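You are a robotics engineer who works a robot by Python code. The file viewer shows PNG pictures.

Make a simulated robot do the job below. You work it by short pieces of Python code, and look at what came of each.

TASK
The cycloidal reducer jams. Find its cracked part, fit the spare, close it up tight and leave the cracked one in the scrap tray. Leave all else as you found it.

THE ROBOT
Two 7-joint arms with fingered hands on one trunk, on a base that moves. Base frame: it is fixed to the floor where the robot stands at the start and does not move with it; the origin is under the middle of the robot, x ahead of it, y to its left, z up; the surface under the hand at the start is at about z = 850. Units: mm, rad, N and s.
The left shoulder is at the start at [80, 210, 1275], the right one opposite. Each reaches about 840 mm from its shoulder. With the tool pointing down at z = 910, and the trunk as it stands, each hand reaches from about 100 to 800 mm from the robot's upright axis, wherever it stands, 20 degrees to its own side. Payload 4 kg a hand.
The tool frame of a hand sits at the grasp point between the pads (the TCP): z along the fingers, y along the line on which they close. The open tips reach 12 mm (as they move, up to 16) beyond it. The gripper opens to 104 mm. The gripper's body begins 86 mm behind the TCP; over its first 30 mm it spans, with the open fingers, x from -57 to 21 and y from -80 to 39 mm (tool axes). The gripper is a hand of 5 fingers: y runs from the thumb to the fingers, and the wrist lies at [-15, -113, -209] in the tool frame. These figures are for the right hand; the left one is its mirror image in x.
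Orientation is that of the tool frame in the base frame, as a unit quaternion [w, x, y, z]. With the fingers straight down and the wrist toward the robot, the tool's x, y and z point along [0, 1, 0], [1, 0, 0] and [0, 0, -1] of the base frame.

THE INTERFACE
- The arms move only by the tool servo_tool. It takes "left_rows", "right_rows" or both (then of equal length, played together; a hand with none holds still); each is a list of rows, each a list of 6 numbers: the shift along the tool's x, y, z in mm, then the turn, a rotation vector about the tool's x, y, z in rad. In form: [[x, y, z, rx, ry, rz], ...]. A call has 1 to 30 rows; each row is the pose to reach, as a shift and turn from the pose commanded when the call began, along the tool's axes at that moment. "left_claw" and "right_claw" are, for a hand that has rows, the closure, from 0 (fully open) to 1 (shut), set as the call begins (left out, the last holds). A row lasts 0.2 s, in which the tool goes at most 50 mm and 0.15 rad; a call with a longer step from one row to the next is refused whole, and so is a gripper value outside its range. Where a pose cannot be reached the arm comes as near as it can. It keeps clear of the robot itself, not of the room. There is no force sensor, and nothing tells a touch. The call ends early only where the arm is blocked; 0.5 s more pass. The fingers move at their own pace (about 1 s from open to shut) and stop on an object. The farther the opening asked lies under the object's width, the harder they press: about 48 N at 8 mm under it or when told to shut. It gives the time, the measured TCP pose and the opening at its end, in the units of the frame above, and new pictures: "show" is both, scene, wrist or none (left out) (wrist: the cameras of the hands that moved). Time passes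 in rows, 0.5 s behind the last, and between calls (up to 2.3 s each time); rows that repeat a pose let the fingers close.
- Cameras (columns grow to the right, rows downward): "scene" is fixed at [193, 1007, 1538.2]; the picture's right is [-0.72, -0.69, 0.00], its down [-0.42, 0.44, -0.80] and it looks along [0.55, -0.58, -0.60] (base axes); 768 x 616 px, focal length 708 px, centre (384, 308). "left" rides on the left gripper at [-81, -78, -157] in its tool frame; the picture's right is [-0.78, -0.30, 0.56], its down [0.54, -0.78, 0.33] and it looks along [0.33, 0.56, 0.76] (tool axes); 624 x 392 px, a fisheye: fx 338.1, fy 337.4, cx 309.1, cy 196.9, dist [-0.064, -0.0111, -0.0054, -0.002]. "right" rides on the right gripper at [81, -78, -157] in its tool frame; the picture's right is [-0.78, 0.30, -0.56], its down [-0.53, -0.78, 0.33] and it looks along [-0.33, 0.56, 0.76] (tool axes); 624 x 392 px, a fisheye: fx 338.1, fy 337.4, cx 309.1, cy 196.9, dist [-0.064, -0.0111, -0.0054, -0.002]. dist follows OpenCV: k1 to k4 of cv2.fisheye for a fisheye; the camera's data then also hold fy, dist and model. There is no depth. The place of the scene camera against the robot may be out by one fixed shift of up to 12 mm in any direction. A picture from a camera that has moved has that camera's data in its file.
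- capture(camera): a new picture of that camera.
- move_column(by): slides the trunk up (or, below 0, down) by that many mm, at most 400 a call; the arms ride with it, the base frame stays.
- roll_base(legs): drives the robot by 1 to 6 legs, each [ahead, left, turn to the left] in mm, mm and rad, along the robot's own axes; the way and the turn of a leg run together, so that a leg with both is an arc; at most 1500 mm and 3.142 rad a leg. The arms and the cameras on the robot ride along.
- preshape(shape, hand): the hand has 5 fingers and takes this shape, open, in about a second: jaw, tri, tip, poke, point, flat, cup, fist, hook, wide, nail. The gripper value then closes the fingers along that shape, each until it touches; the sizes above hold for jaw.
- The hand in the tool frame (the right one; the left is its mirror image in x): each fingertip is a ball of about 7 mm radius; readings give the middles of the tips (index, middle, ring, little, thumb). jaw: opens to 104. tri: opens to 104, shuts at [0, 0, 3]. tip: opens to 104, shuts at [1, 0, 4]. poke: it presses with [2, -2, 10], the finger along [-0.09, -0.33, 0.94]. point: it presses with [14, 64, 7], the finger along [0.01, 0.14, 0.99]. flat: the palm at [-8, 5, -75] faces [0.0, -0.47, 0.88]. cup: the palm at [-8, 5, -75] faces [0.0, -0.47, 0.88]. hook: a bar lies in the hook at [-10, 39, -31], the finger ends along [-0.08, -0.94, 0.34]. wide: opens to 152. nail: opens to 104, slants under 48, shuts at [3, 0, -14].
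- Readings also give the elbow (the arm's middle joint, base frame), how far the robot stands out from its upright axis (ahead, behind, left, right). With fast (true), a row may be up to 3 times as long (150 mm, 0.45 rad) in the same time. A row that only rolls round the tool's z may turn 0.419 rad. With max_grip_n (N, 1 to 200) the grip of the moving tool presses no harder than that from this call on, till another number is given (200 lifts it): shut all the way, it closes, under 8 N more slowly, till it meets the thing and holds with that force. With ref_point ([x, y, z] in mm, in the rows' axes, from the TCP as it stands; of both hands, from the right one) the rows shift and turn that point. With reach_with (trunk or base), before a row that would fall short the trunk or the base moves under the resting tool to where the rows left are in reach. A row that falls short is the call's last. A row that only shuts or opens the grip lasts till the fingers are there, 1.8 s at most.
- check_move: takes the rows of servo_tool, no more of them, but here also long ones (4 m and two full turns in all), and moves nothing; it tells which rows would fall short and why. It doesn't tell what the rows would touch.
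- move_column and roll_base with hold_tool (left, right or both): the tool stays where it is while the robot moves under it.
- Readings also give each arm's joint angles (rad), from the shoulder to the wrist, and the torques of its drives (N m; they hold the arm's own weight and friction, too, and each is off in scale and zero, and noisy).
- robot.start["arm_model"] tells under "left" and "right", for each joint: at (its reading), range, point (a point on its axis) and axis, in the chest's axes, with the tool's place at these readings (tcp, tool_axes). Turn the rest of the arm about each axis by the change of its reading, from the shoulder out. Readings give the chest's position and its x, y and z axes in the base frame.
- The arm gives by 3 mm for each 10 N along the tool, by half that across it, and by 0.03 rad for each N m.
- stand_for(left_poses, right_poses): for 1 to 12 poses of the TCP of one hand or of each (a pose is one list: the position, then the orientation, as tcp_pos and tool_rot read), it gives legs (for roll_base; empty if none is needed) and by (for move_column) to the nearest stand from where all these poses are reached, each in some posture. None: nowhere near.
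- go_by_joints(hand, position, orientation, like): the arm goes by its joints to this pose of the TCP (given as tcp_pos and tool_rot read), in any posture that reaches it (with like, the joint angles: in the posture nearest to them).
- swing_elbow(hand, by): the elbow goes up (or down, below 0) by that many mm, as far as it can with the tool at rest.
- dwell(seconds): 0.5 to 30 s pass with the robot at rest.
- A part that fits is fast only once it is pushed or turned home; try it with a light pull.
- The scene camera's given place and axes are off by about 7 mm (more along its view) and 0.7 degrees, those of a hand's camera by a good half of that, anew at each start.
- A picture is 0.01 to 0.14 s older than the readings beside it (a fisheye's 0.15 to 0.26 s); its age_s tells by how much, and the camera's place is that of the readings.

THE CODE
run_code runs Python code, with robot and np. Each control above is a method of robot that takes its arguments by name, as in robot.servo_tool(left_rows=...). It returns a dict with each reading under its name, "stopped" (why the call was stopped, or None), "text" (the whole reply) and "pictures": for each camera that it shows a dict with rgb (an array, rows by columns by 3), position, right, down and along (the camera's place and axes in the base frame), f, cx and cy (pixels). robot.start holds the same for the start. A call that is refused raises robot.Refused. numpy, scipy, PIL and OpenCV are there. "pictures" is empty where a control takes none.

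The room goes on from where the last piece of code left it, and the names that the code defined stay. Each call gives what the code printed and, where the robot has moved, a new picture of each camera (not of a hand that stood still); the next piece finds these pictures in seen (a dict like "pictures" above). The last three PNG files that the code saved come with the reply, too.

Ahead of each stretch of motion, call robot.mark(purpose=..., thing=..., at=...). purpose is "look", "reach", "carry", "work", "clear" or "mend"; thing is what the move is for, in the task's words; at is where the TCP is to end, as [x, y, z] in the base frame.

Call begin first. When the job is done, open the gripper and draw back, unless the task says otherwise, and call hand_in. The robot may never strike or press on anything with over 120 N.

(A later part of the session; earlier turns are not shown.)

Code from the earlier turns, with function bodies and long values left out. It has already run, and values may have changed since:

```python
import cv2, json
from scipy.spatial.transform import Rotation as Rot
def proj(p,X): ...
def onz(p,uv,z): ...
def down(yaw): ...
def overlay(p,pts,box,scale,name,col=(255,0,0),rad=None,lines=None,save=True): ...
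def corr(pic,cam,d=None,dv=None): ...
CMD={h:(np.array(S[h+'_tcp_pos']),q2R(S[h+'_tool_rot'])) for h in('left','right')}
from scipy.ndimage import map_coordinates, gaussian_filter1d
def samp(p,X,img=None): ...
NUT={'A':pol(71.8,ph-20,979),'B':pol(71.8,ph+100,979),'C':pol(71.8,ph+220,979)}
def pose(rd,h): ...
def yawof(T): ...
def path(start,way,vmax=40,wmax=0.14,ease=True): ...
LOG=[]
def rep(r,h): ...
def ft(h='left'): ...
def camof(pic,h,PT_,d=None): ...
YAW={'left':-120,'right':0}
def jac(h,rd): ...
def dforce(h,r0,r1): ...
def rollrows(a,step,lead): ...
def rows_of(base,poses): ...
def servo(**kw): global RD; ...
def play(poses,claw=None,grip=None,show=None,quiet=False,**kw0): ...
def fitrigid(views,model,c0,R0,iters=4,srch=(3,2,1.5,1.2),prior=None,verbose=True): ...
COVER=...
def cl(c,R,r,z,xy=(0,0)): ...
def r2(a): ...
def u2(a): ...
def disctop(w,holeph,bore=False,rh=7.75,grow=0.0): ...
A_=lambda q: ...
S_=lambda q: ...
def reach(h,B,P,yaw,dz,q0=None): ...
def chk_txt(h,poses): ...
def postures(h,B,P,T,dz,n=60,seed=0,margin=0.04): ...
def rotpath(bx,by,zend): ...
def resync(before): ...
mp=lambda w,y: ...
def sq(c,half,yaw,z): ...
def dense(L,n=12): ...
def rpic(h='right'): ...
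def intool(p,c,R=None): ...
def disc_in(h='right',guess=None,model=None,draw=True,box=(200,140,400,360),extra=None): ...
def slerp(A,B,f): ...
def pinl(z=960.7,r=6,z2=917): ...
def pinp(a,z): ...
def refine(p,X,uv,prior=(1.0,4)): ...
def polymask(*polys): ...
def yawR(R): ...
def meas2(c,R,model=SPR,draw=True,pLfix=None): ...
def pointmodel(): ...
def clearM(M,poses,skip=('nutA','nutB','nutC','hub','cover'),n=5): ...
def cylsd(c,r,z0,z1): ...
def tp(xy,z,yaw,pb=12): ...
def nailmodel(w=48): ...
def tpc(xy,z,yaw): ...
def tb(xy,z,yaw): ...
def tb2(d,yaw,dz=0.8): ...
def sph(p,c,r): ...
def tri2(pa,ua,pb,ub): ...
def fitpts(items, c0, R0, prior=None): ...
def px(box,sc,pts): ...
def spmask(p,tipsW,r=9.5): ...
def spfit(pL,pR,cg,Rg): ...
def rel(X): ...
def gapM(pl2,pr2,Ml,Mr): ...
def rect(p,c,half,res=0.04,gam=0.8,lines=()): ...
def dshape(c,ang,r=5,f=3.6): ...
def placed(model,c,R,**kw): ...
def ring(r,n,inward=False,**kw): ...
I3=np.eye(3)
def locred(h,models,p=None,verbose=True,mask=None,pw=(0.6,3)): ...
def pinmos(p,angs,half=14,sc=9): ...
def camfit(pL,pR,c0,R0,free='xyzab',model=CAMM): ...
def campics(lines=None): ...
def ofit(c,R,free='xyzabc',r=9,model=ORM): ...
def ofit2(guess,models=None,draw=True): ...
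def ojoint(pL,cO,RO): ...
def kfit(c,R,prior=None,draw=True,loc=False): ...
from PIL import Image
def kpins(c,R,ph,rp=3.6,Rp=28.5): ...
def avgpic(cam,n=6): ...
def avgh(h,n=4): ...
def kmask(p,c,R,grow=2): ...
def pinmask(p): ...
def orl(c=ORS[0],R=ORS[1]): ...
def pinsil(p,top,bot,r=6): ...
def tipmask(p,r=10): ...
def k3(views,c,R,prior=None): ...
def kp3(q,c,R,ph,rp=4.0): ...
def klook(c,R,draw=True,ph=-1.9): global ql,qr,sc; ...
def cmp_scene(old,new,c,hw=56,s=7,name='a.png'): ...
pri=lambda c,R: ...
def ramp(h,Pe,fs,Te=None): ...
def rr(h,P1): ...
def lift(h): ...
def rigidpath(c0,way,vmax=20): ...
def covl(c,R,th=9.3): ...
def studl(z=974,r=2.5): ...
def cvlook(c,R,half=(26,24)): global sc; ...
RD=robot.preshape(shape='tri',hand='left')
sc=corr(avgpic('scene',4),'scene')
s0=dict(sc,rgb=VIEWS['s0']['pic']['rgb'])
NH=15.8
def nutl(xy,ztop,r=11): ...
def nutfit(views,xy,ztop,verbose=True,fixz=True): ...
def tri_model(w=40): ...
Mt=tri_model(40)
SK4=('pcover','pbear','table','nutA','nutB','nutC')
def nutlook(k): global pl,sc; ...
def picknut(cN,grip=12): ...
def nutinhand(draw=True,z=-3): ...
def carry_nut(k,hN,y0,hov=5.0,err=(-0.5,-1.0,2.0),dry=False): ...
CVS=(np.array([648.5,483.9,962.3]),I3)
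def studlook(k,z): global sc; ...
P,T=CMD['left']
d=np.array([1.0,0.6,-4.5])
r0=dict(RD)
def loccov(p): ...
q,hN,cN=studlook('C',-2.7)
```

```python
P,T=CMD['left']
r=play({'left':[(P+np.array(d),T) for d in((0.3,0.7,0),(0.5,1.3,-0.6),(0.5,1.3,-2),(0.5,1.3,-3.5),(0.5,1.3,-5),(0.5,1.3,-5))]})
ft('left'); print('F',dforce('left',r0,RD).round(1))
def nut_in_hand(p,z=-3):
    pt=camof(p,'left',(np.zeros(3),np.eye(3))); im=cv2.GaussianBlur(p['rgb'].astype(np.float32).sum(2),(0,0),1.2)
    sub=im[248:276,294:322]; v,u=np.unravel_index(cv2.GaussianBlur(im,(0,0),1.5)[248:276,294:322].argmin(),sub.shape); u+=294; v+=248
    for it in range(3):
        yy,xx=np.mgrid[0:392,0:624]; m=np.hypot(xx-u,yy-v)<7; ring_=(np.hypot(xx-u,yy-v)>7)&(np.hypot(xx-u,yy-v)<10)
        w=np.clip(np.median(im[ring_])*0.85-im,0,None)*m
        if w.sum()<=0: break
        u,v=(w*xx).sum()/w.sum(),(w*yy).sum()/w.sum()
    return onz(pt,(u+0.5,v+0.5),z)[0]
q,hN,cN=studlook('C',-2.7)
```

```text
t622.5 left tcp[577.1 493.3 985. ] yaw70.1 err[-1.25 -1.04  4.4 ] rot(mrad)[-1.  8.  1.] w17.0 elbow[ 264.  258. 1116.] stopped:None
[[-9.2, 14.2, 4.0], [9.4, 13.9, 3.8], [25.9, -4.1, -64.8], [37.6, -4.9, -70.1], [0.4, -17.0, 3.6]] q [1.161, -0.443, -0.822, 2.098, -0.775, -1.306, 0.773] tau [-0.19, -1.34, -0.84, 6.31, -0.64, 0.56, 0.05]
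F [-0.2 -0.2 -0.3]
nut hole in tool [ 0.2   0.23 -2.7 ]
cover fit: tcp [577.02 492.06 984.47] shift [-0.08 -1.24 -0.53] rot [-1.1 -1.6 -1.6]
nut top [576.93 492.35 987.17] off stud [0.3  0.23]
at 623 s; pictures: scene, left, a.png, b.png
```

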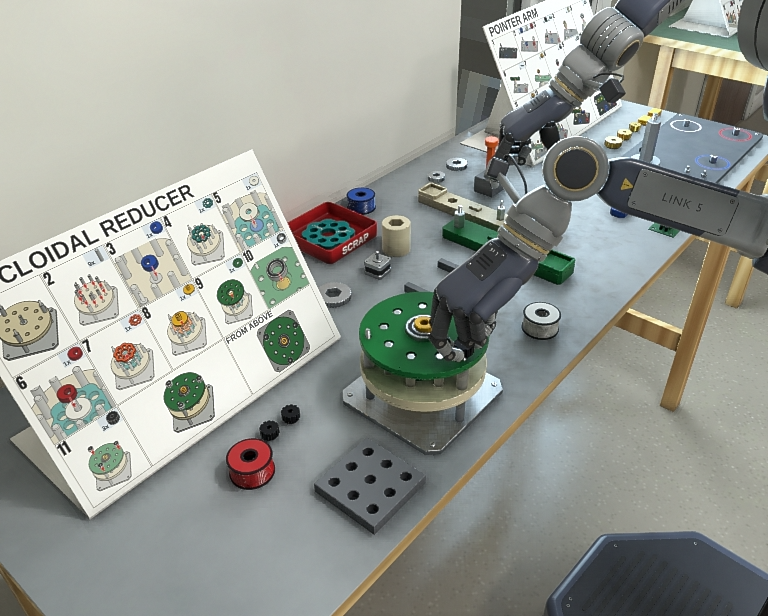

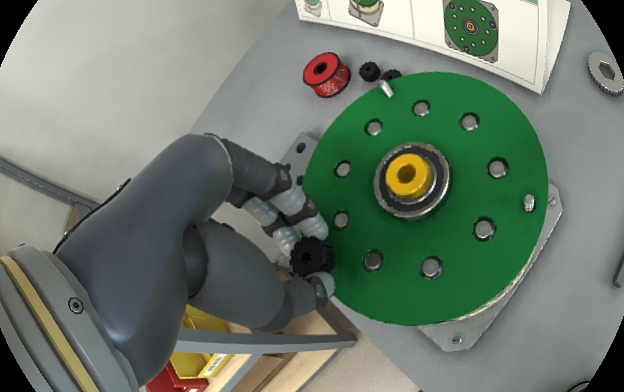

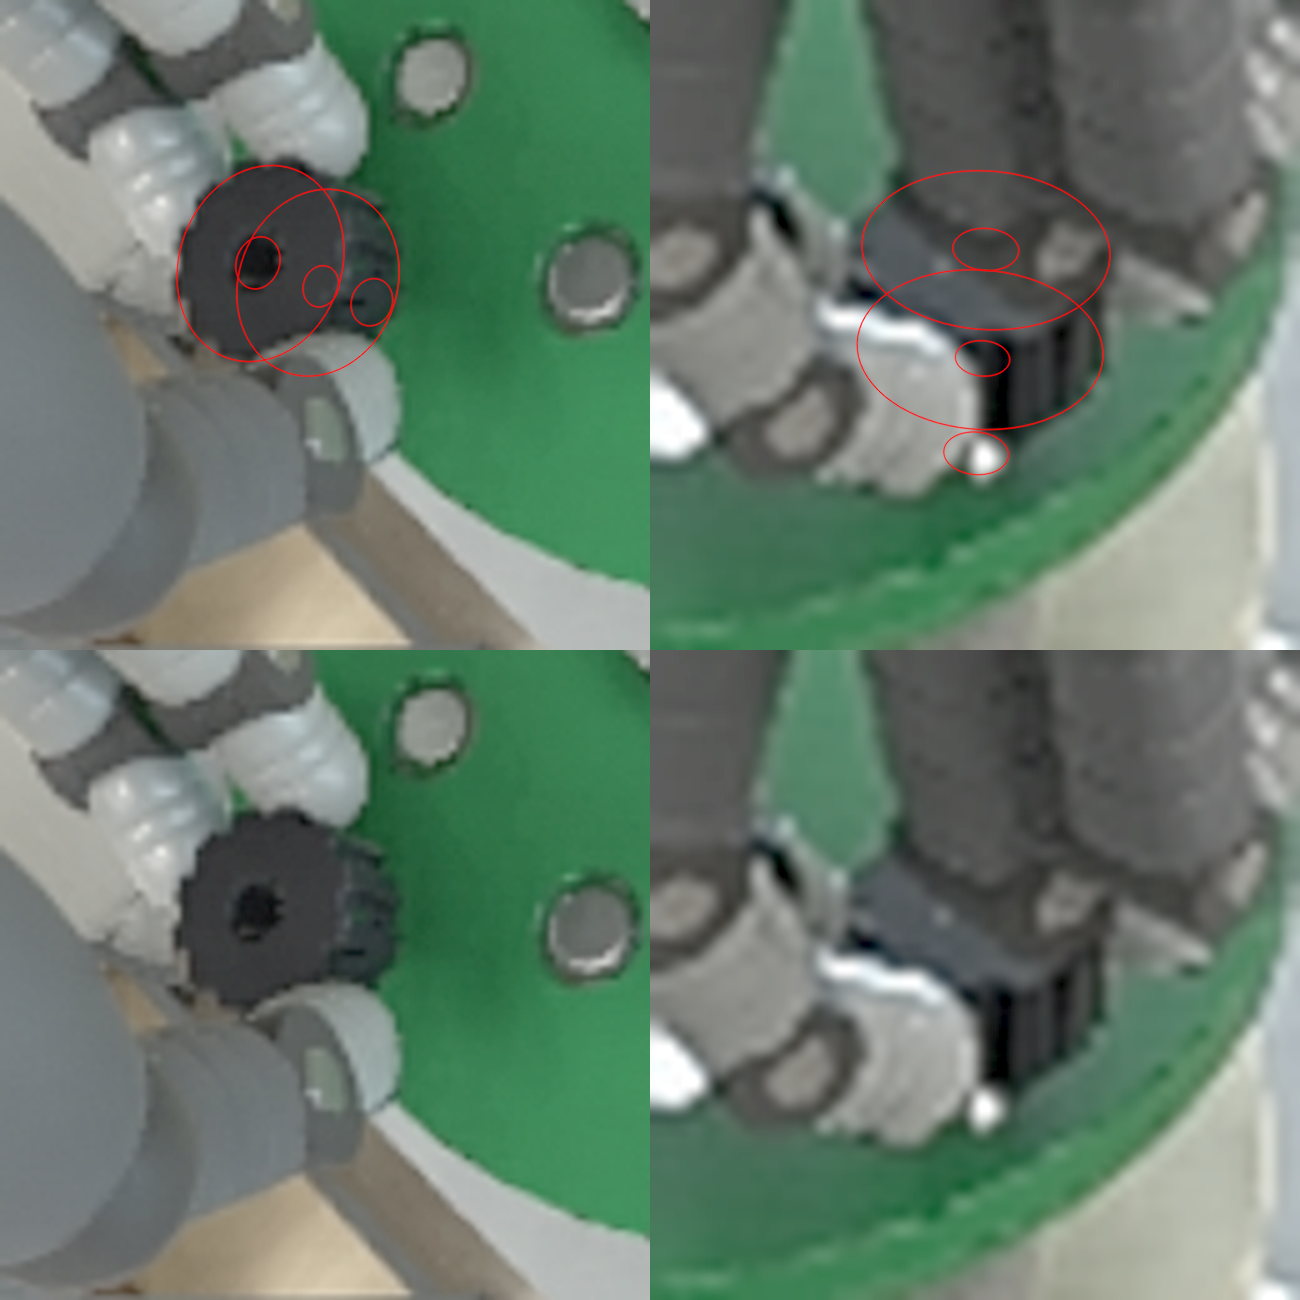

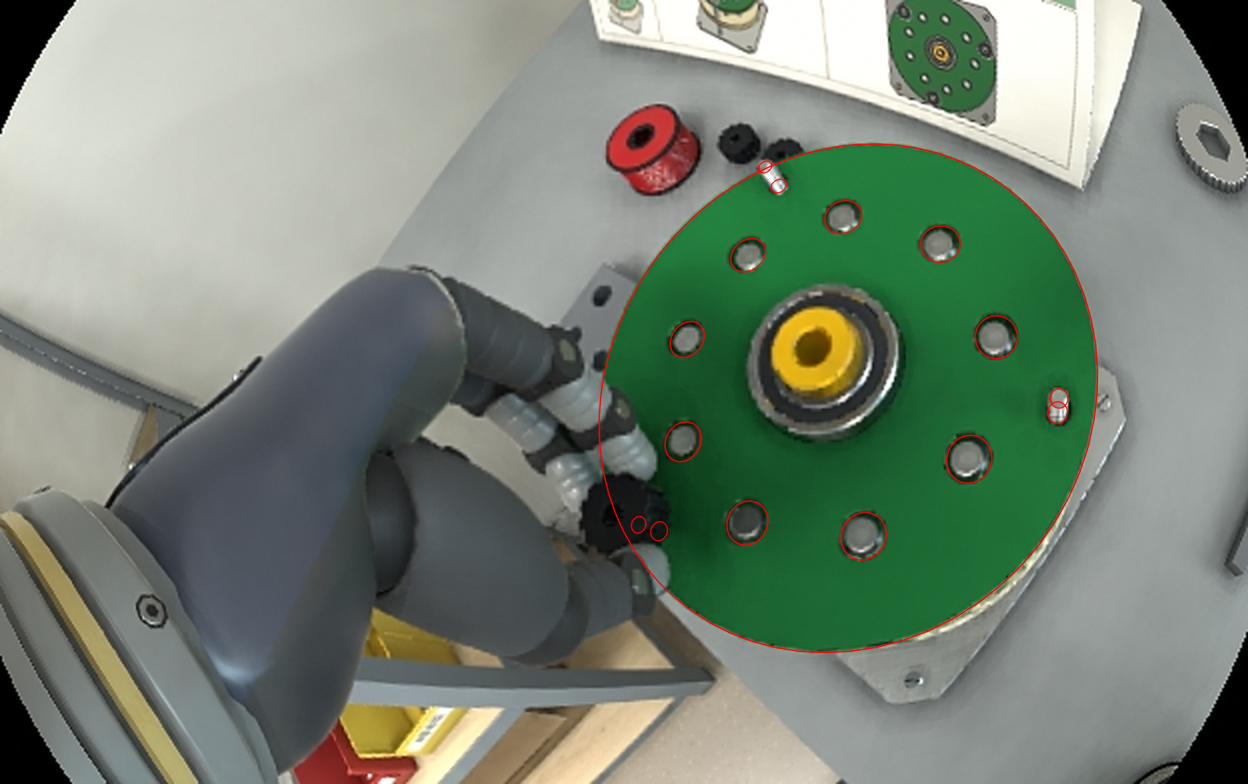

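```python
P,T=CMD['left']; r0=dict(RD)
r=play({'left':[(P+np.array(d),T) for d in((0,0,-1.5),(0,0,-3.2),(0,0,-4.7),(0,0,-5.5),(0,0,-5.5))]})
ft('left'); print('F',dforce('left',r0,RD).round(1))
q,hN,cN=studlook('C',-2.7)
```

```text
t623.6 left tcp[577.  493.6 979.6] yaw70.1 err[-1.35 -0.74  4.5 ] rot(mrad)[3. 6. 1.] w16.8 elbow[ 264.  258. 1113.] stopped:None
[[-9.2, 14.2, 4.0], [8.2, 14.8, 3.3], [25.9, -4.1, -64.8], [37.6, -4.9, -70.1], [0.4, -17.0, 3.6]] q [1.155, -0.45, -0.808, 2.086, -0.777, -1.283, 0.78] tau [-0.38, -2.88, -0.51, 4.56, -0.09, 0.11, -0.05]
F [ 0.1 -0.9 -4.9]
nut hole in tool [ 0.47 -0.07 -2.7 ]
cover fit: tcp [577.   492.26 979.99] shift [-0.   -1.34  0.39] rot [-1.  -1.  -2.2]
nut top [576.54 492.35 982.7 ] off stud [-0.09  0.22]
at 624 s; pictures: scene, left, a.png, b.png
```

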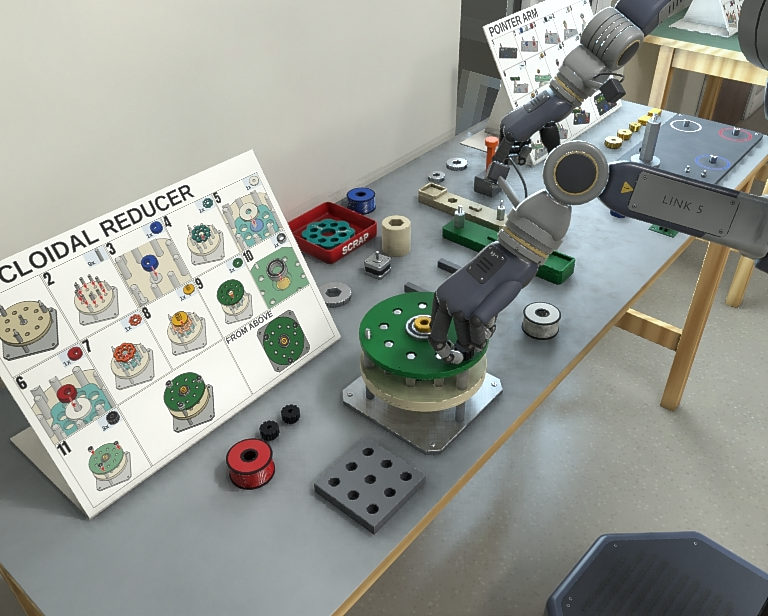

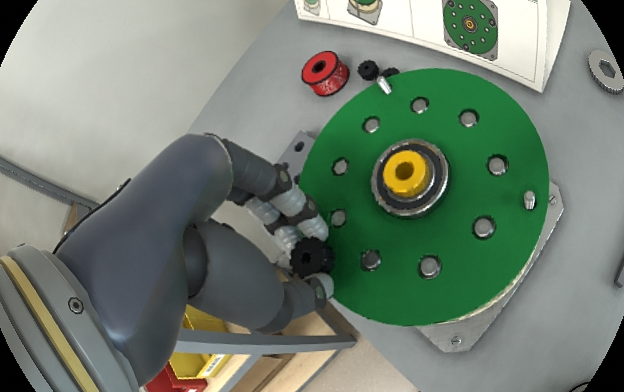

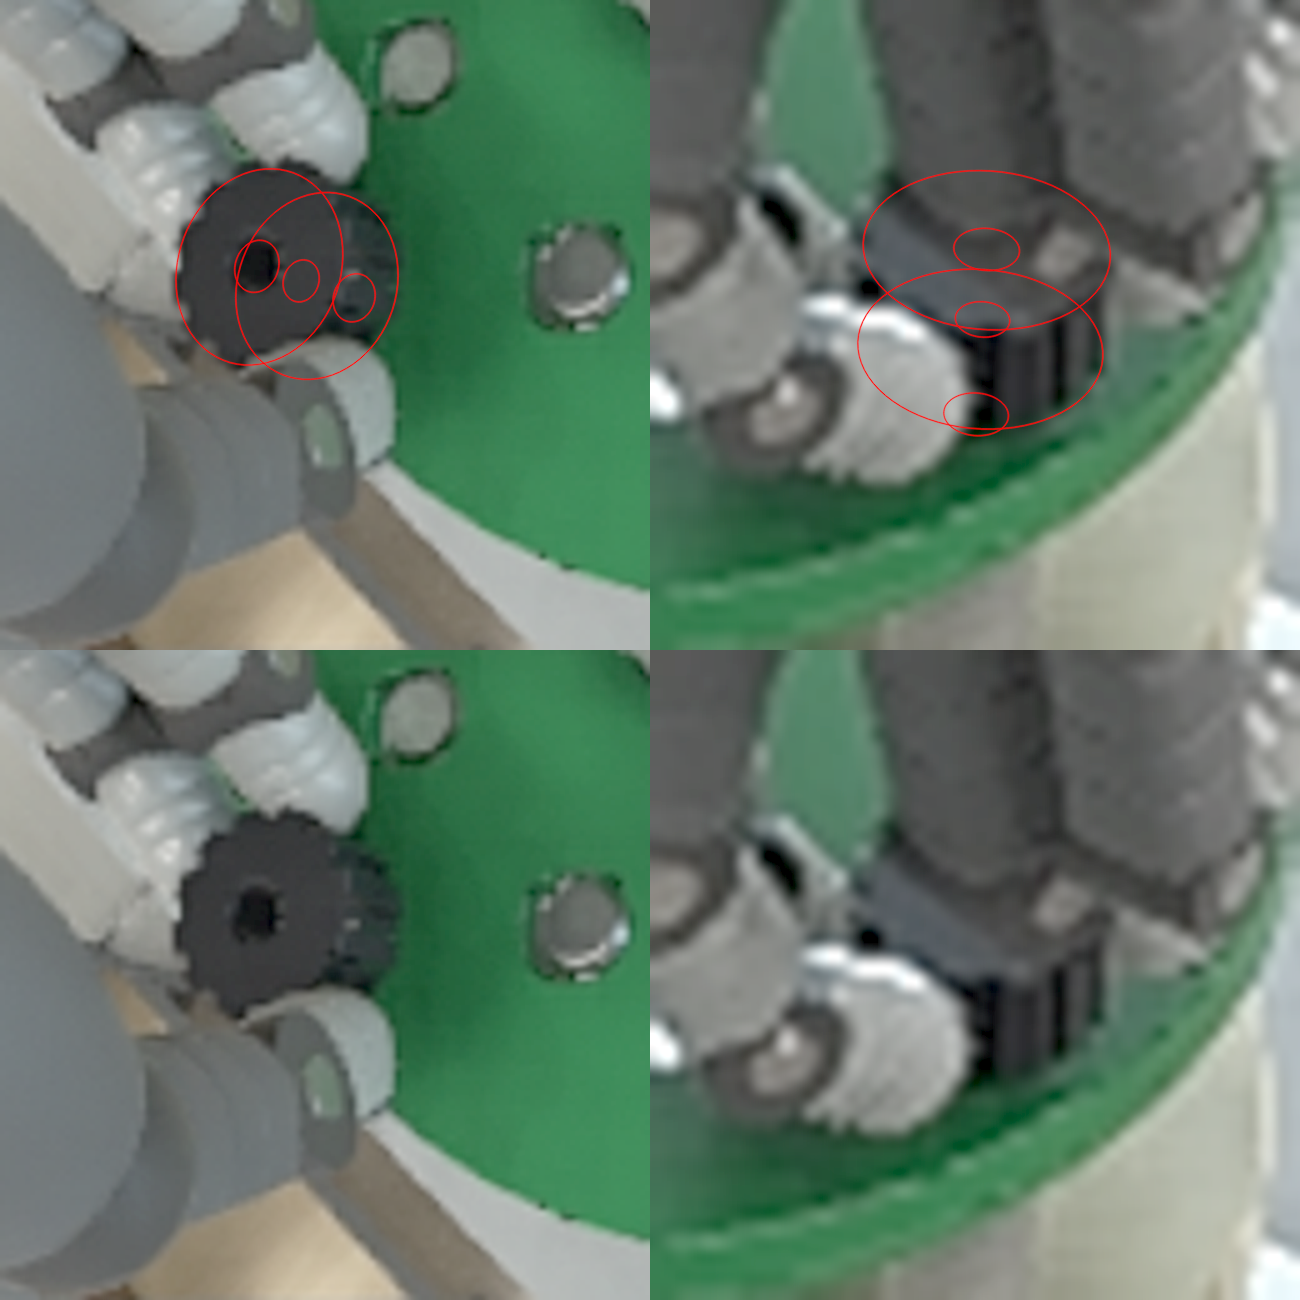

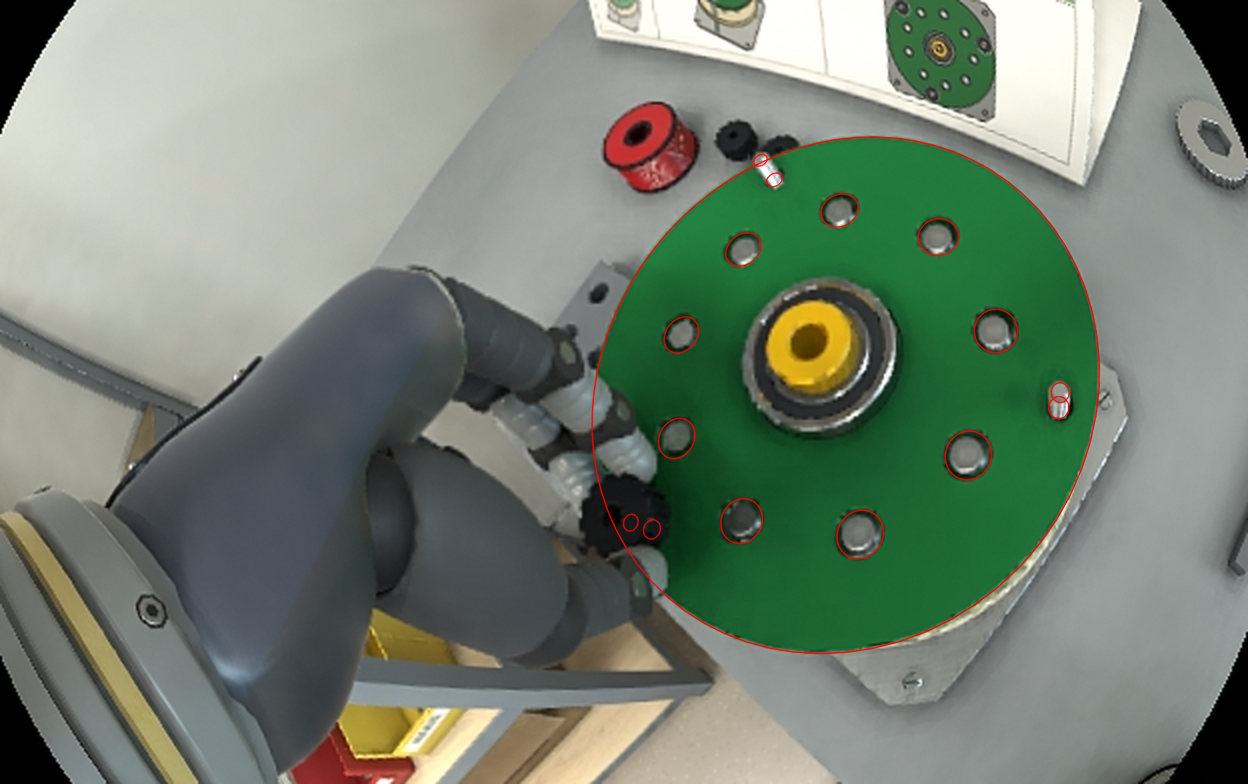

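```python
def stroke(y1,Pn,off,claw=None,grip=None,step=0.3,lead=0,early=False,quiet=False):
    """roll the left hand to yaw y1 about the tool point off, which ends at Pn"""
    h='left'; P,T=CMD[h]; a=np.radians(y1-YAW[h]); off=np.array(off,float); Pn=np.array(Pn,float)
    sh=T.T@(Pn-(P+T@off)); an=rollrows(a,step,lead)
    fr=[min(1,(i+1)/(lead+2)) for i in range(len(an))] if early else an/a
    rows=[[*map(float,sh*f),0,0,float(-x)] for f,x in zip(fr,an)]
    kw=dict(left_rows=rows,ref_point=[float(x) for x in off])
    if claw is not None: kw['left_claw']=claw
    if grip is not None: kw['max_grip_n']=grip
    r=servo(**kw)
    if r['stopped']: print('STOPPED',r['stopped'],r['text'][:600])
    T2=T@Rot.from_rotvec([0,0,-a]).as_matrix(); CMD[h]=(Pn-T2@off,T2); YAW[h]=y1; LOG.append((h,CMD[h],r))
    if not quiet: rep(r,h); ft(h)
    return r
robot.mark(purpose='work',thing='nut',at=[576.6,492.1,976])
TURN={'A':0,'B':0,'C':0}
r=stroke(-140,np.r_[NUT['C'][:2]+[1.0,0.8],976.3],(0.3,0,0),step=0.28); TURN['C']+=210/360
q,hN,cN=studlook('C',-2.7)
```

```text
t627.8 left tcp[577.  492.5 979.8] yaw-139.7 err[-0.44 -0.65  3.5 ] rot(mrad)[3. 7. 5.] w16.4 elbow[ 376.  614. 1194.] stopped:None
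[[-9.2, 14.2, 4.0], [7.6, 13.2, 3.8], [25.9, -4.1, -64.8], [37.6, -4.9, -70.1], [-0.6, -18.4, 2.7]] q [1.312, 0.911, -1.555, 1.452, 1.414, -1.927, -2.208] tau [0.25, 14.19, 1.49, 2.42, 0.24, -1.07, 0.14]
nut hole in tool [ 0.97  0.29 -2.7 ]
cover fit: tcp [576.45 493.17 979.84] shift [-0.55  0.67  0.04] rot [2.6 0.4 6. ]
nut top [576.89 492.24 982.53] off stud [0.26 0.11]
at 628 s; pictures: scene, left, a.png, b.png
```

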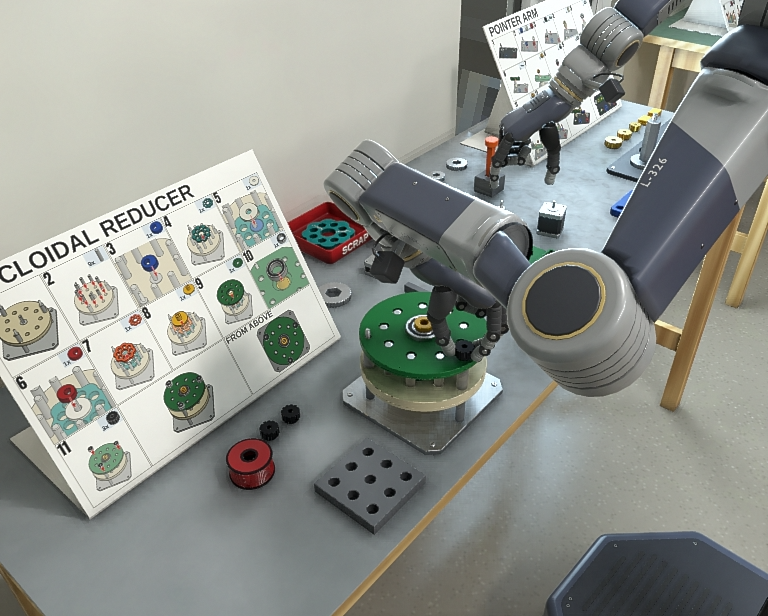

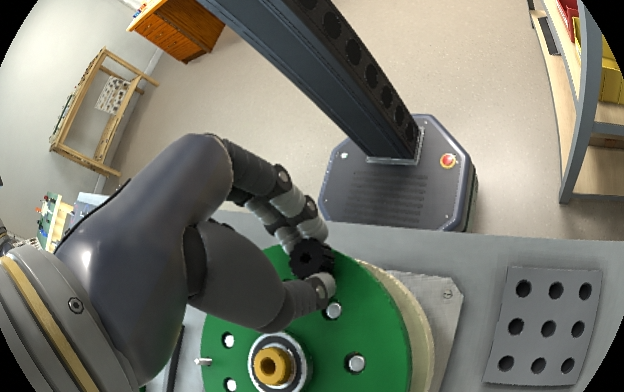

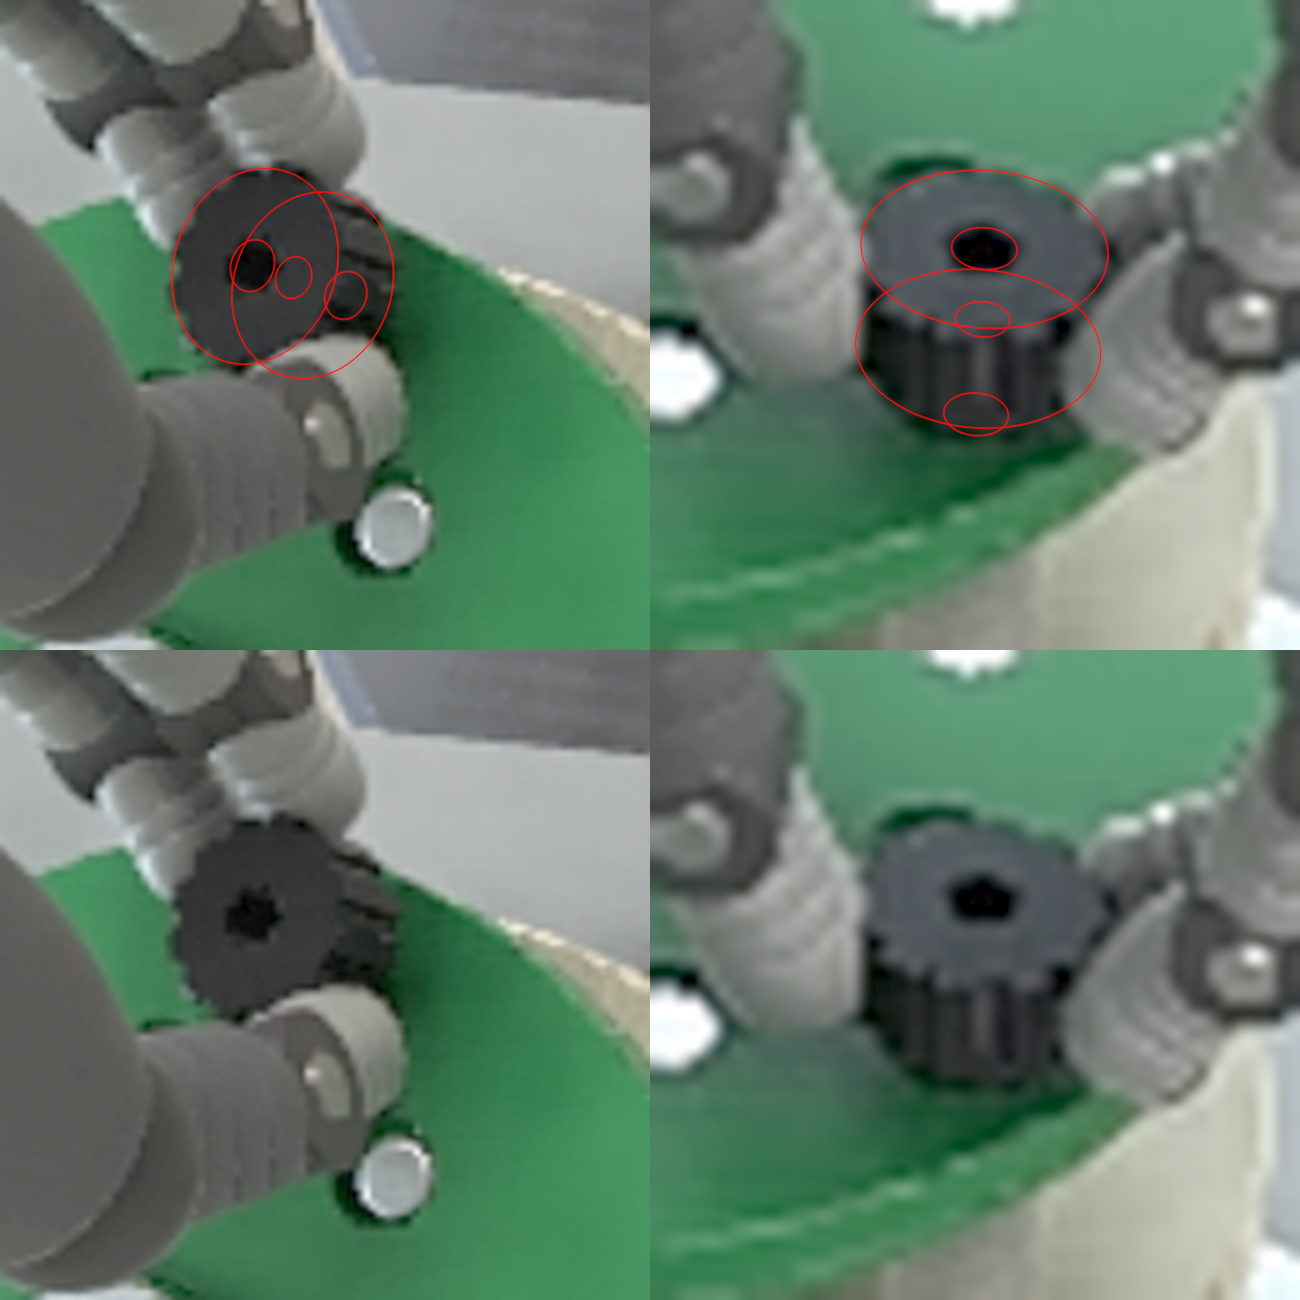

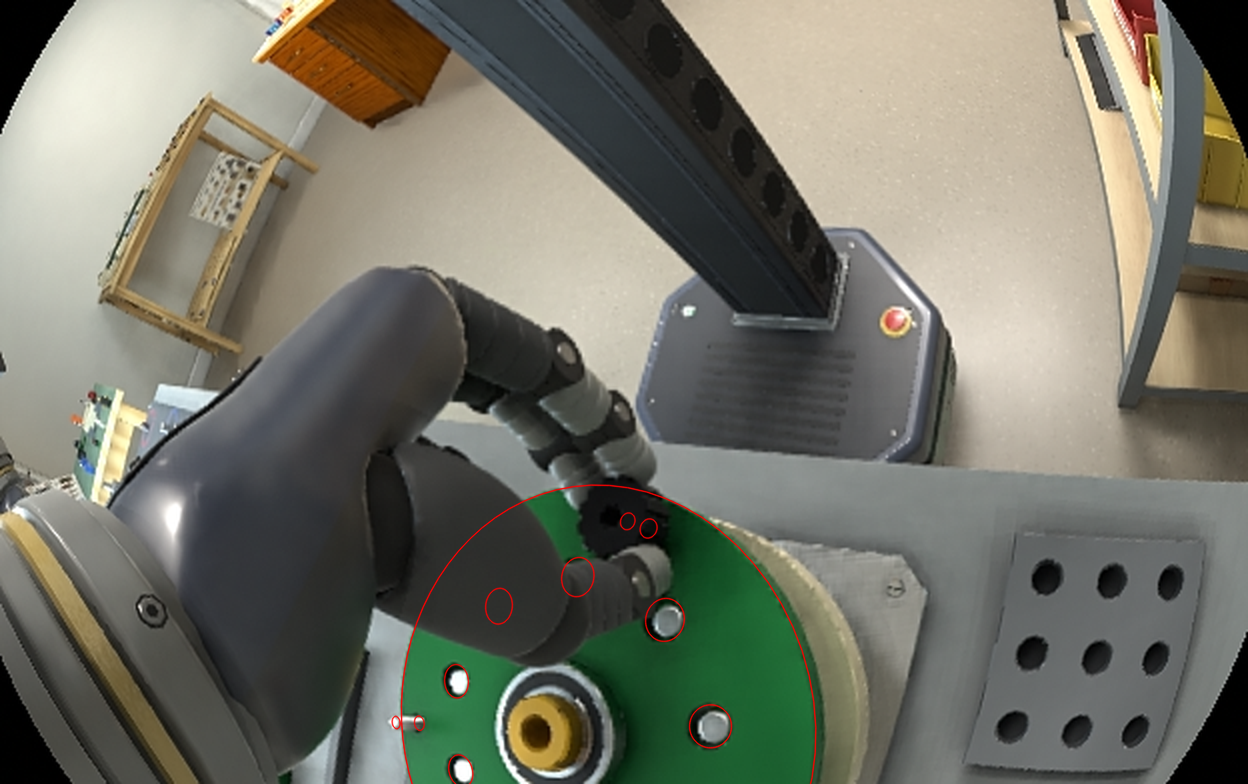

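```python
OFFN=np.array([0.3,-0.5,0])
def nutz(k,z0,show=None):
    """height of the nut's top from the dark hole in the scene picture"""
    global sc
    sc=corr(avgpic('scene',4),'scene'); u,v=proj(sc,np.r_[NUT[k][:2],z0])[0]-0.5
    im=sc['rgb'].astype(float).sum(2); yy,xx=np.mgrid[0:616,0:768]
    for it in range(4):
        d=np.hypot((xx-u)/1.0,(yy-v)/0.65); w=np.clip(np.median(im[(d>4)&(d<6)])*0.8-im,0,None)*(d<4)
        if w.sum()<=0: break
        u,v=(w*xx).sum()/w.sum(),(w*yy).sum()/w.sum()
    zs=np.arange(972,990,0.02); e=np.linalg.norm(proj(sc,np.c_[np.tile(NUT[k][:2],(len(zs),1)),zs])-[u+0.5,v+0.5],axis=1)
    z=zs[e.argmin()]; print(k,'turns %.2f'%TURN[k],'top z %.2f'%z,'miss px %.2f'%e.min()); return z
def onecycle(k,zt,y0=70,y1=-140,grip=14,e0=(-1.3,-1.0,3.4),e1=(-0.6,-0.3,3.0),step=0.3,quiet=True,push=0.0):
    S=NUT[k][:2]; dz=(y0-y1)/360
    stroke(y0,np.r_[S,zt-3]-e0,OFFN,claw=0.63,step=0.38,lead=2,quiet=True)
    a=dict(RD)
    r=stroke(y1,np.r_[S,zt-3-dz-push]-e1,OFFN,claw=1.0,grip=grip,step=step,lead=3,quiet=True); TURN[k]+=dz
    print('t',r['t'],'open at',np.round(a['left_tcp_pos'],1),'end',np.round(r['left_tcp_pos'],1),'yaw %.1f'%yawof(pose(r,'left')[1]),'w',r['left_width'],'tips',np.array(r['left_fingertips'])[[0,1,4]].tolist(),'tau',r['left_joint torques'][4:],'q6',r['left_joint angles'][5])
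    return r
z=nutz('C',982.3)
onecycle('C',982.2,push=0.5); z=nutz('C',z-0.5)
onecycle('C',981.6,push=0.5); z=nutz('C',z-0.5)
```

```text
C turns 0.58 top z 982.34 miss px 0.28
t 636.5 open at [577.4 491.7 978.8] end [576.9 492.7 977.8] yaw -139.9 w 16.9 tips [[-9.5, 14.6, 3.6], [10.7, 14.5, 2.4], [0.4, -16.7, 2.7]] tau [1.68, -1.43, 0.15] q6 -2.012
C turns 1.17 top z 981.82 miss px 0.24
t 644.6 open at [576.9 492.1 977.6] end [576.  492.8 977.5] yaw -140.2 w 17.2 tips [[-9.5, 13.2, 3.9], [9.0, 14.2, 2.6], [1.0, -16.8, 3.4]] tau [1.28, -0.83, 0.03] q6 -2.012
C turns 1.75 top z 981.26 miss px 0.27
at 645 s; pictures: scene
```

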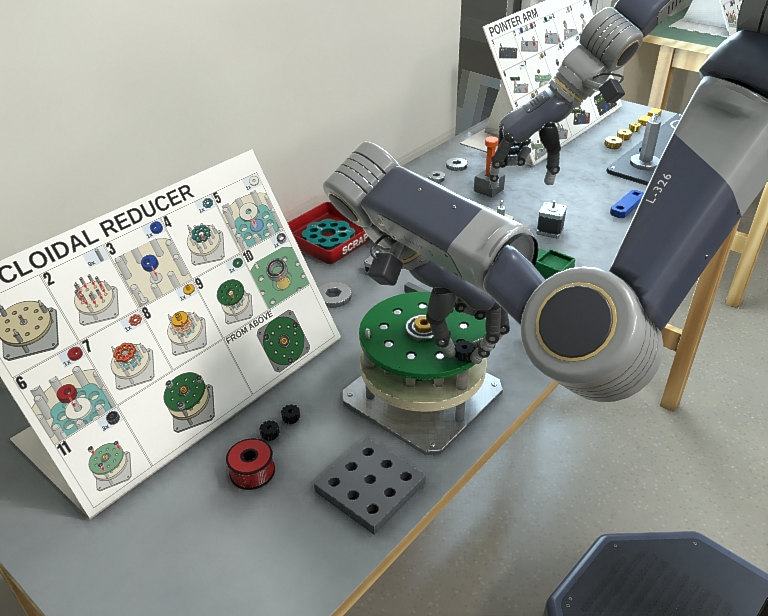

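```python
for i in range(4):
    r=onecycle('C',z,y0=74,y1=-136); z1=nutz('C',z-0.55)
    ok=0.3<z-z1<0.85 and not r['stopped']; z=z1
    if not ok: print('unexpected'); break
cmp_scene(s0,sc,np.r_[NUT['C'][:2],972],hw=22,s=13,name='a.png')
```

```text
t 652.3 open at [577.1 492.6 977.6] end [576.9 493.3 977.8] yaw -135.9 w 17.6 tips [[-9.0, 14.3, 3.3], [8.3, 14.0, 4.7], [-0.1, -17.5, 3.5]] tau [1.25, -0.65, 0.09] q6 -2.002
C turns 2.33 top z 980.82 miss px 0.34
t 660.5 open at [576.8 491.6 978.4] end [577.7 493.6 976.5] yaw -136.2 w 17.1 tips [[-7.9, 14.3, 4.2], [9.9, 15.0, 3.6], [-0.2, -17.5, 2.4]] tau [2.12, -0.82, 0.01] q6 -1.941
C turns 2.92 top z 980.26 miss px 0.31
t 668.6 open at [577.9 491.3 977. ] end [574.6 491.4 975.9] yaw -135.9 w 15.7 tips [[-8.9, 12.4, 3.7], [8.2, 13.3, 4.3], [1.4, -18.2, 3.2]] tau [0.77, -1.59, 0.32] q6 -1.93
C turns 3.50 top z 980.34 miss px 0.27
unexpected
at 669 s; pictures: scene, left, a.png
```

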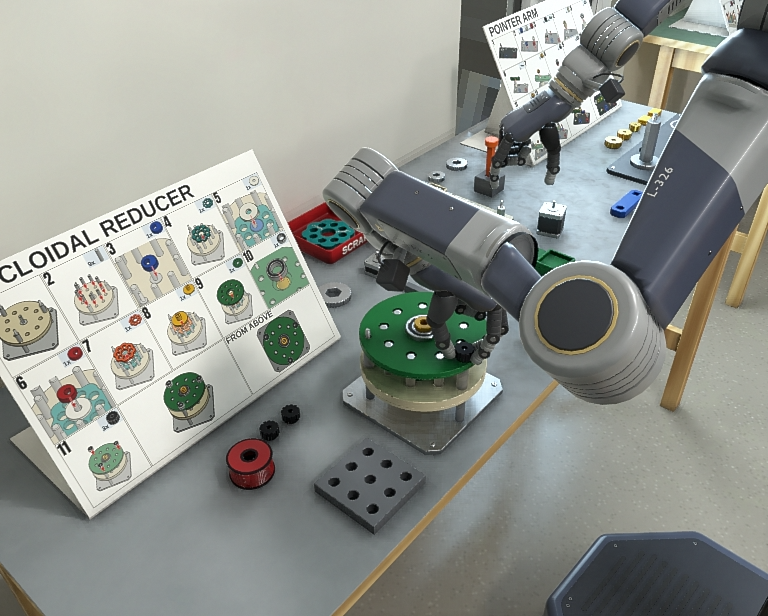

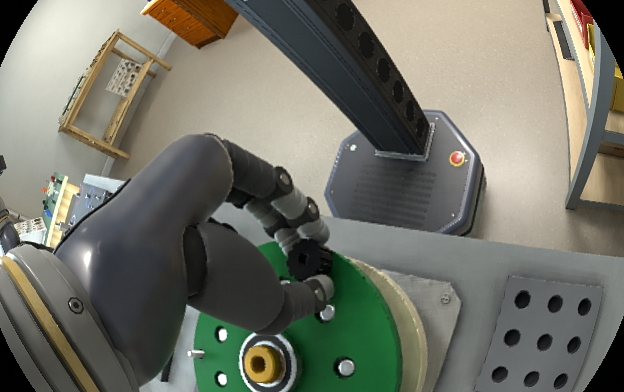

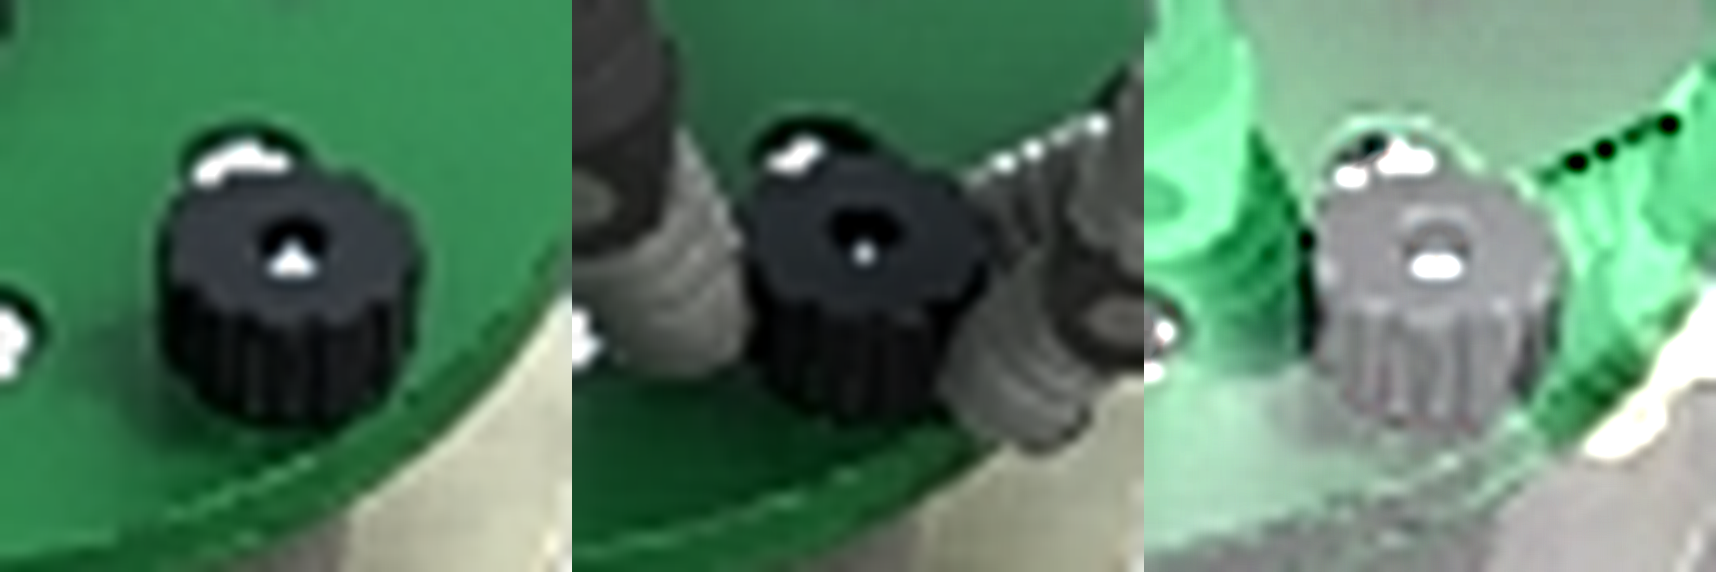

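```python
def nutedge(pic,k,z0=979.5):
    """height from the far edge of the hole and the near edge of the top face"""
    S=NUT[k][:2]; o=np.array(pic['position'])[:2]-S; a0=np.degrees(np.arctan2(o[1],o[0])); img=pic['rgb'].astype(float).mean(2)
    zs=np.arange(z0-4,z0+4,0.05); out=[]
    for r,angs_,sg in((2.9,a0+180+np.arange(-35,36,5),1),(10.9,a0+np.arange(-50,51,2.5),1),(10.9,a0+180+np.arange(-30,31,2.5),0)):
        X=np.array([[np.r_[S+r*u2(a)[:2],z] for z in zs] for a in angs_]).reshape(-1,3)
        im=img if sg else (pic['rgb'].astype(float)@[0,1,-1])
        v=samp(pic,X,im).reshape(len(angs_),-1).mean(0); g=gaussian_filter1d(v,8,order=1,mode='nearest'); w=np.clip(g-0.5*g.max(),0,None)
        out.append((w*zs).sum()/w.sum())
    return np.array(out)
for k in 'ABC': print(k,nutedge(s0,k,978.1).round(2))
sc=corr(avgpic('scene',8),'scene'); print('now C',nutedge(sc,'C').round(2))
q,hN,cN=studlook('C',-3.5)
print(RD['left_joint torques'],LOG[-3][2]['left_joint torques'],dforce('left',LOG[-3][2],RD))
```

```text
A [979.3  977.55 979.68]
B [979.18 977.79 979.04]
C [979.1  977.94 979.7 ]
now C [980.35 978.82 981.07]
nut hole in tool [ 2.7   0.53 -3.5 ]
cover fit: tcp [575.58 492.47 974.37] shift [ 0.98  1.07 -1.53] rot [-6.   0.1  4. ]
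nut top [577.11 490.19 977.87] off stud [ 0.48 -1.93]
[0.4, 14.11, 1.45, 2.98, 0.77, -1.59, 0.32] [-0.7, 11.59, 1.92, 4.4, 2.12, -0.82, 0.01] [-2.4   6.18 -1.27]
at 669 s; pictures: a.png, b.png
```

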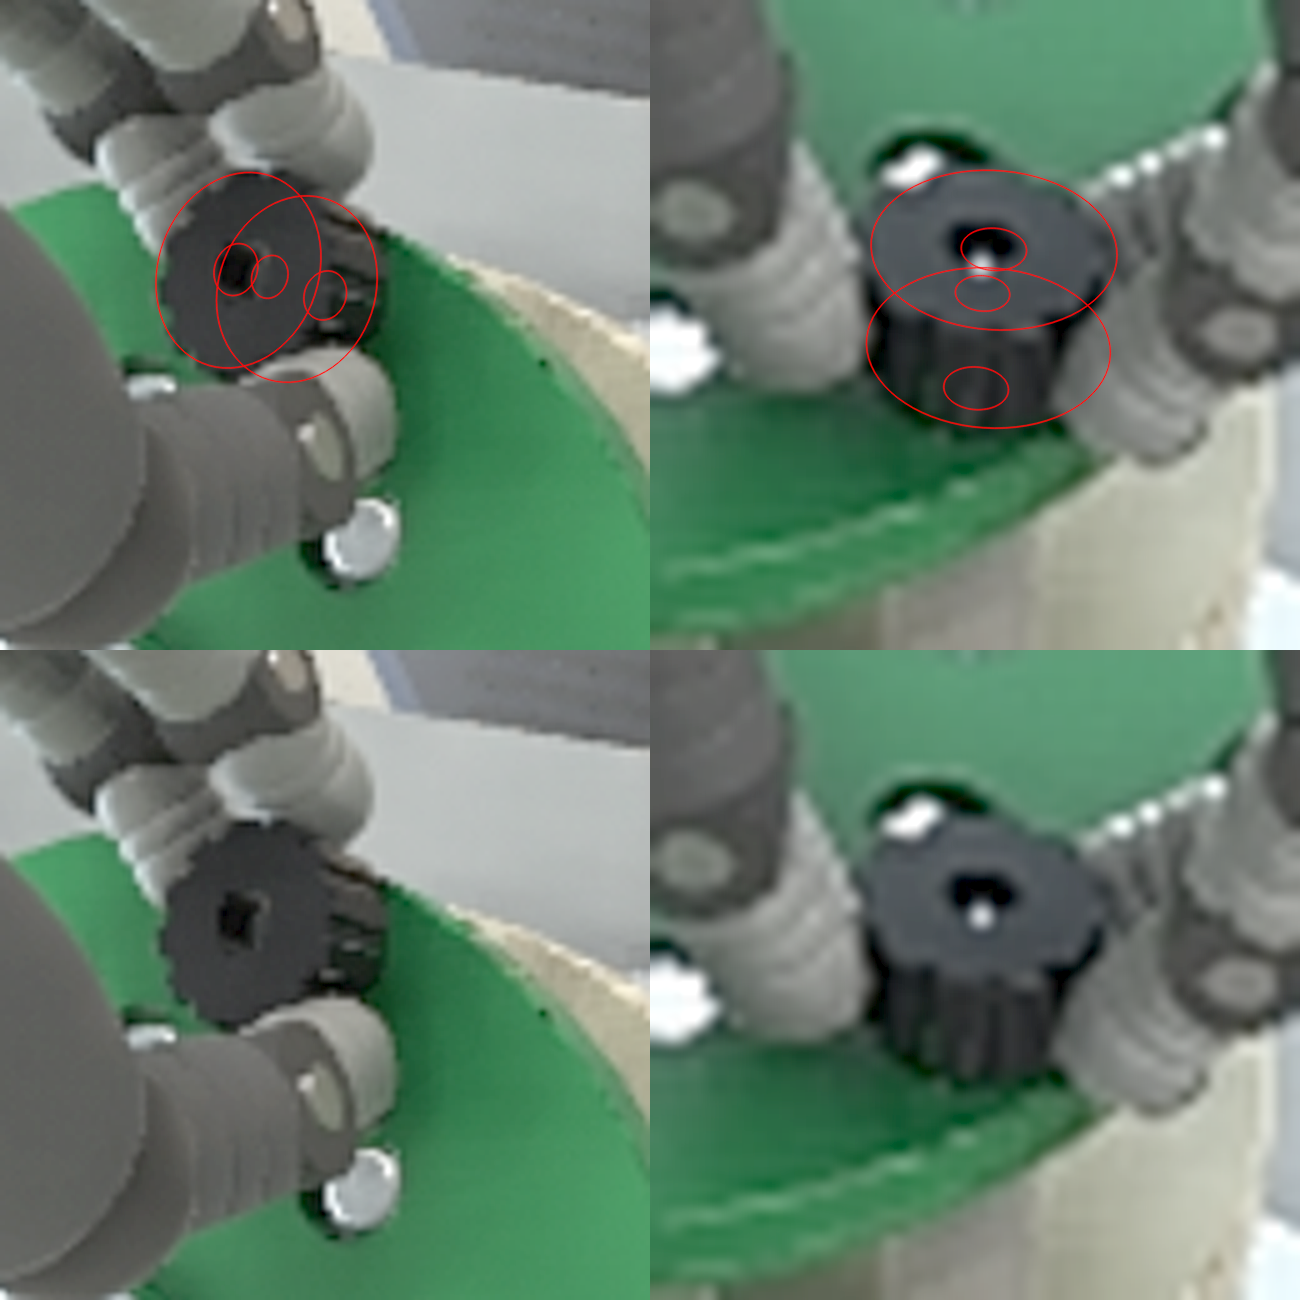

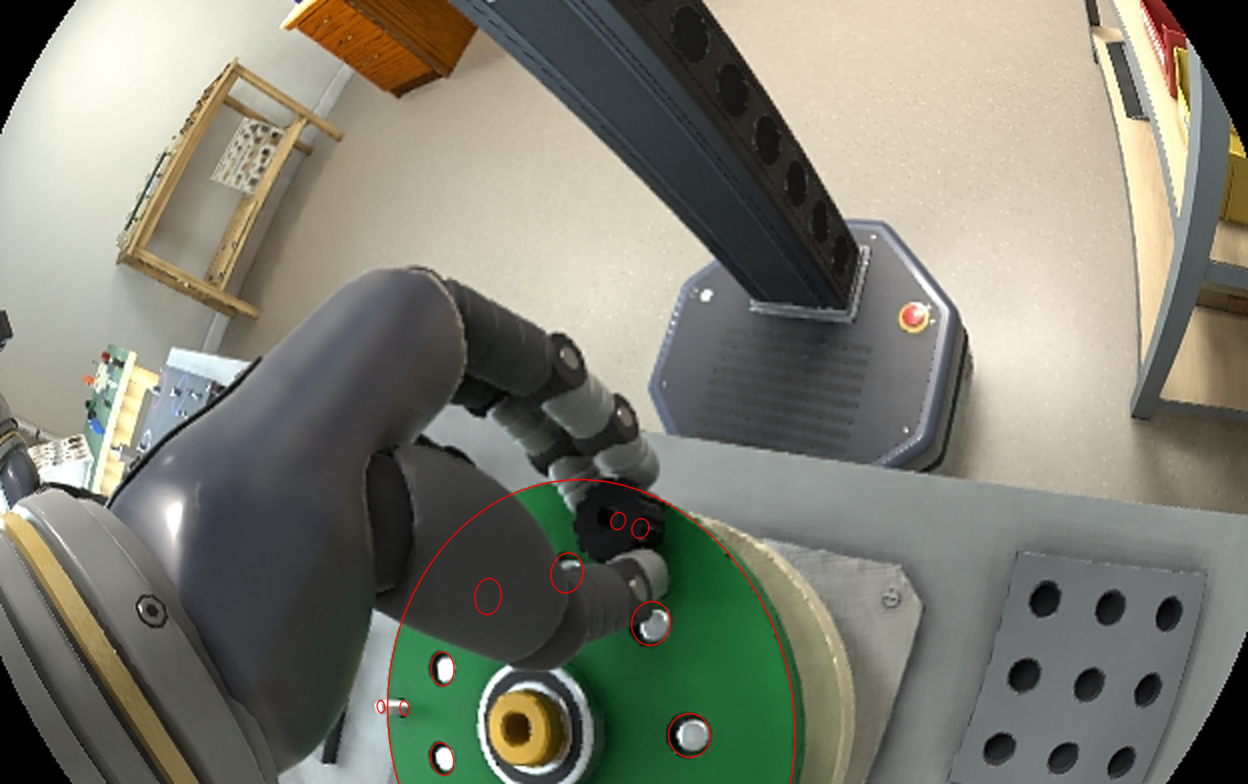

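```python
REF={k:nutedge(s0,k,978.1) for k in 'ABC'}
def nutgap(k,n=8):
    global sc
    sc=corr(avgpic('scene',n),'scene'); e=nutedge(sc,k,979.2)-REF[k]; print(k,'turns %.2f'%TURN[k],'over old height',e.round(2),'mean %.2f'%e.mean()); return e.mean()
def wrench(r0,r1,h='left',at=None):
    d=np.array(r1[h+'_joint torques'])-np.array(r0[h+'_joint torques']); J=jac(h,r1); w=1/np.array([.4,.45,.3,.3,.1,.1,.08])
    return np.linalg.lstsq(J.T*w[:,None],d*w,rcond=None)[0]
print(jac('left',RD).round(2))
r=onecycle('C',979.8,y0=74,y1=-136); g1=nutgap('C')
cmp_scene(s0,sc,np.r_[NUT['C'][:2],972],hw=22,s=13,name='a.png')
r=onecycle('C',979.2,y0=74,y1=-136); g2=nutgap('C')
cmp_scene(s0,sc,np.r_[NUT['C'][:2],972],hw=22,s=13,name='b.png')
```

```text
[[-0.11  0.09  0.23  0.04 -0.02  0.21 -0.03]
 [ 0.24  0.39  0.08 -0.18 -0.21 -0.06  0.02]
 [ 0.    0.16  0.16  0.14  0.08 -0.08  0.01]
 [-0.    0.97 -0.18 -0.11 -0.99 -0.08  0.44]
 [-0.   -0.23 -0.75 -0.63  0.11 -0.87  0.42]
 [ 1.    0.    0.64 -0.77  0.04  0.49  0.8 ]]
t 676.5 open at [577.4 491.6 977.3] end [575.6 492.4 974.6] yaw -136.2 w 17.9 tips [[-8.6, 13.8, 4.0], [9.3, 13.4, 3.7], [-0.5, -18.3, 3.4]] tau [1.24, -0.65, 0.14] q6 -1.927
C turns 4.08 over old height [ 0.98 -0.26  0.93] mean 0.55
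t 685.0 open at [577.2 492.3 975.2] end [575.1 494.1 974.2] yaw -136.3 w 18.3 tips [[-9.1, 14.0, 3.1], [10.6, 14.8, 3.5], [-4.4, -15.9, 2.6]] tau [1.52, 0.57, -0.15] q6 1.25
C turns 4.67 over old height [-0.13 -0.22  1.1 ] mean 0.25
at 685 s; pictures: scene, a.png, b.png
```

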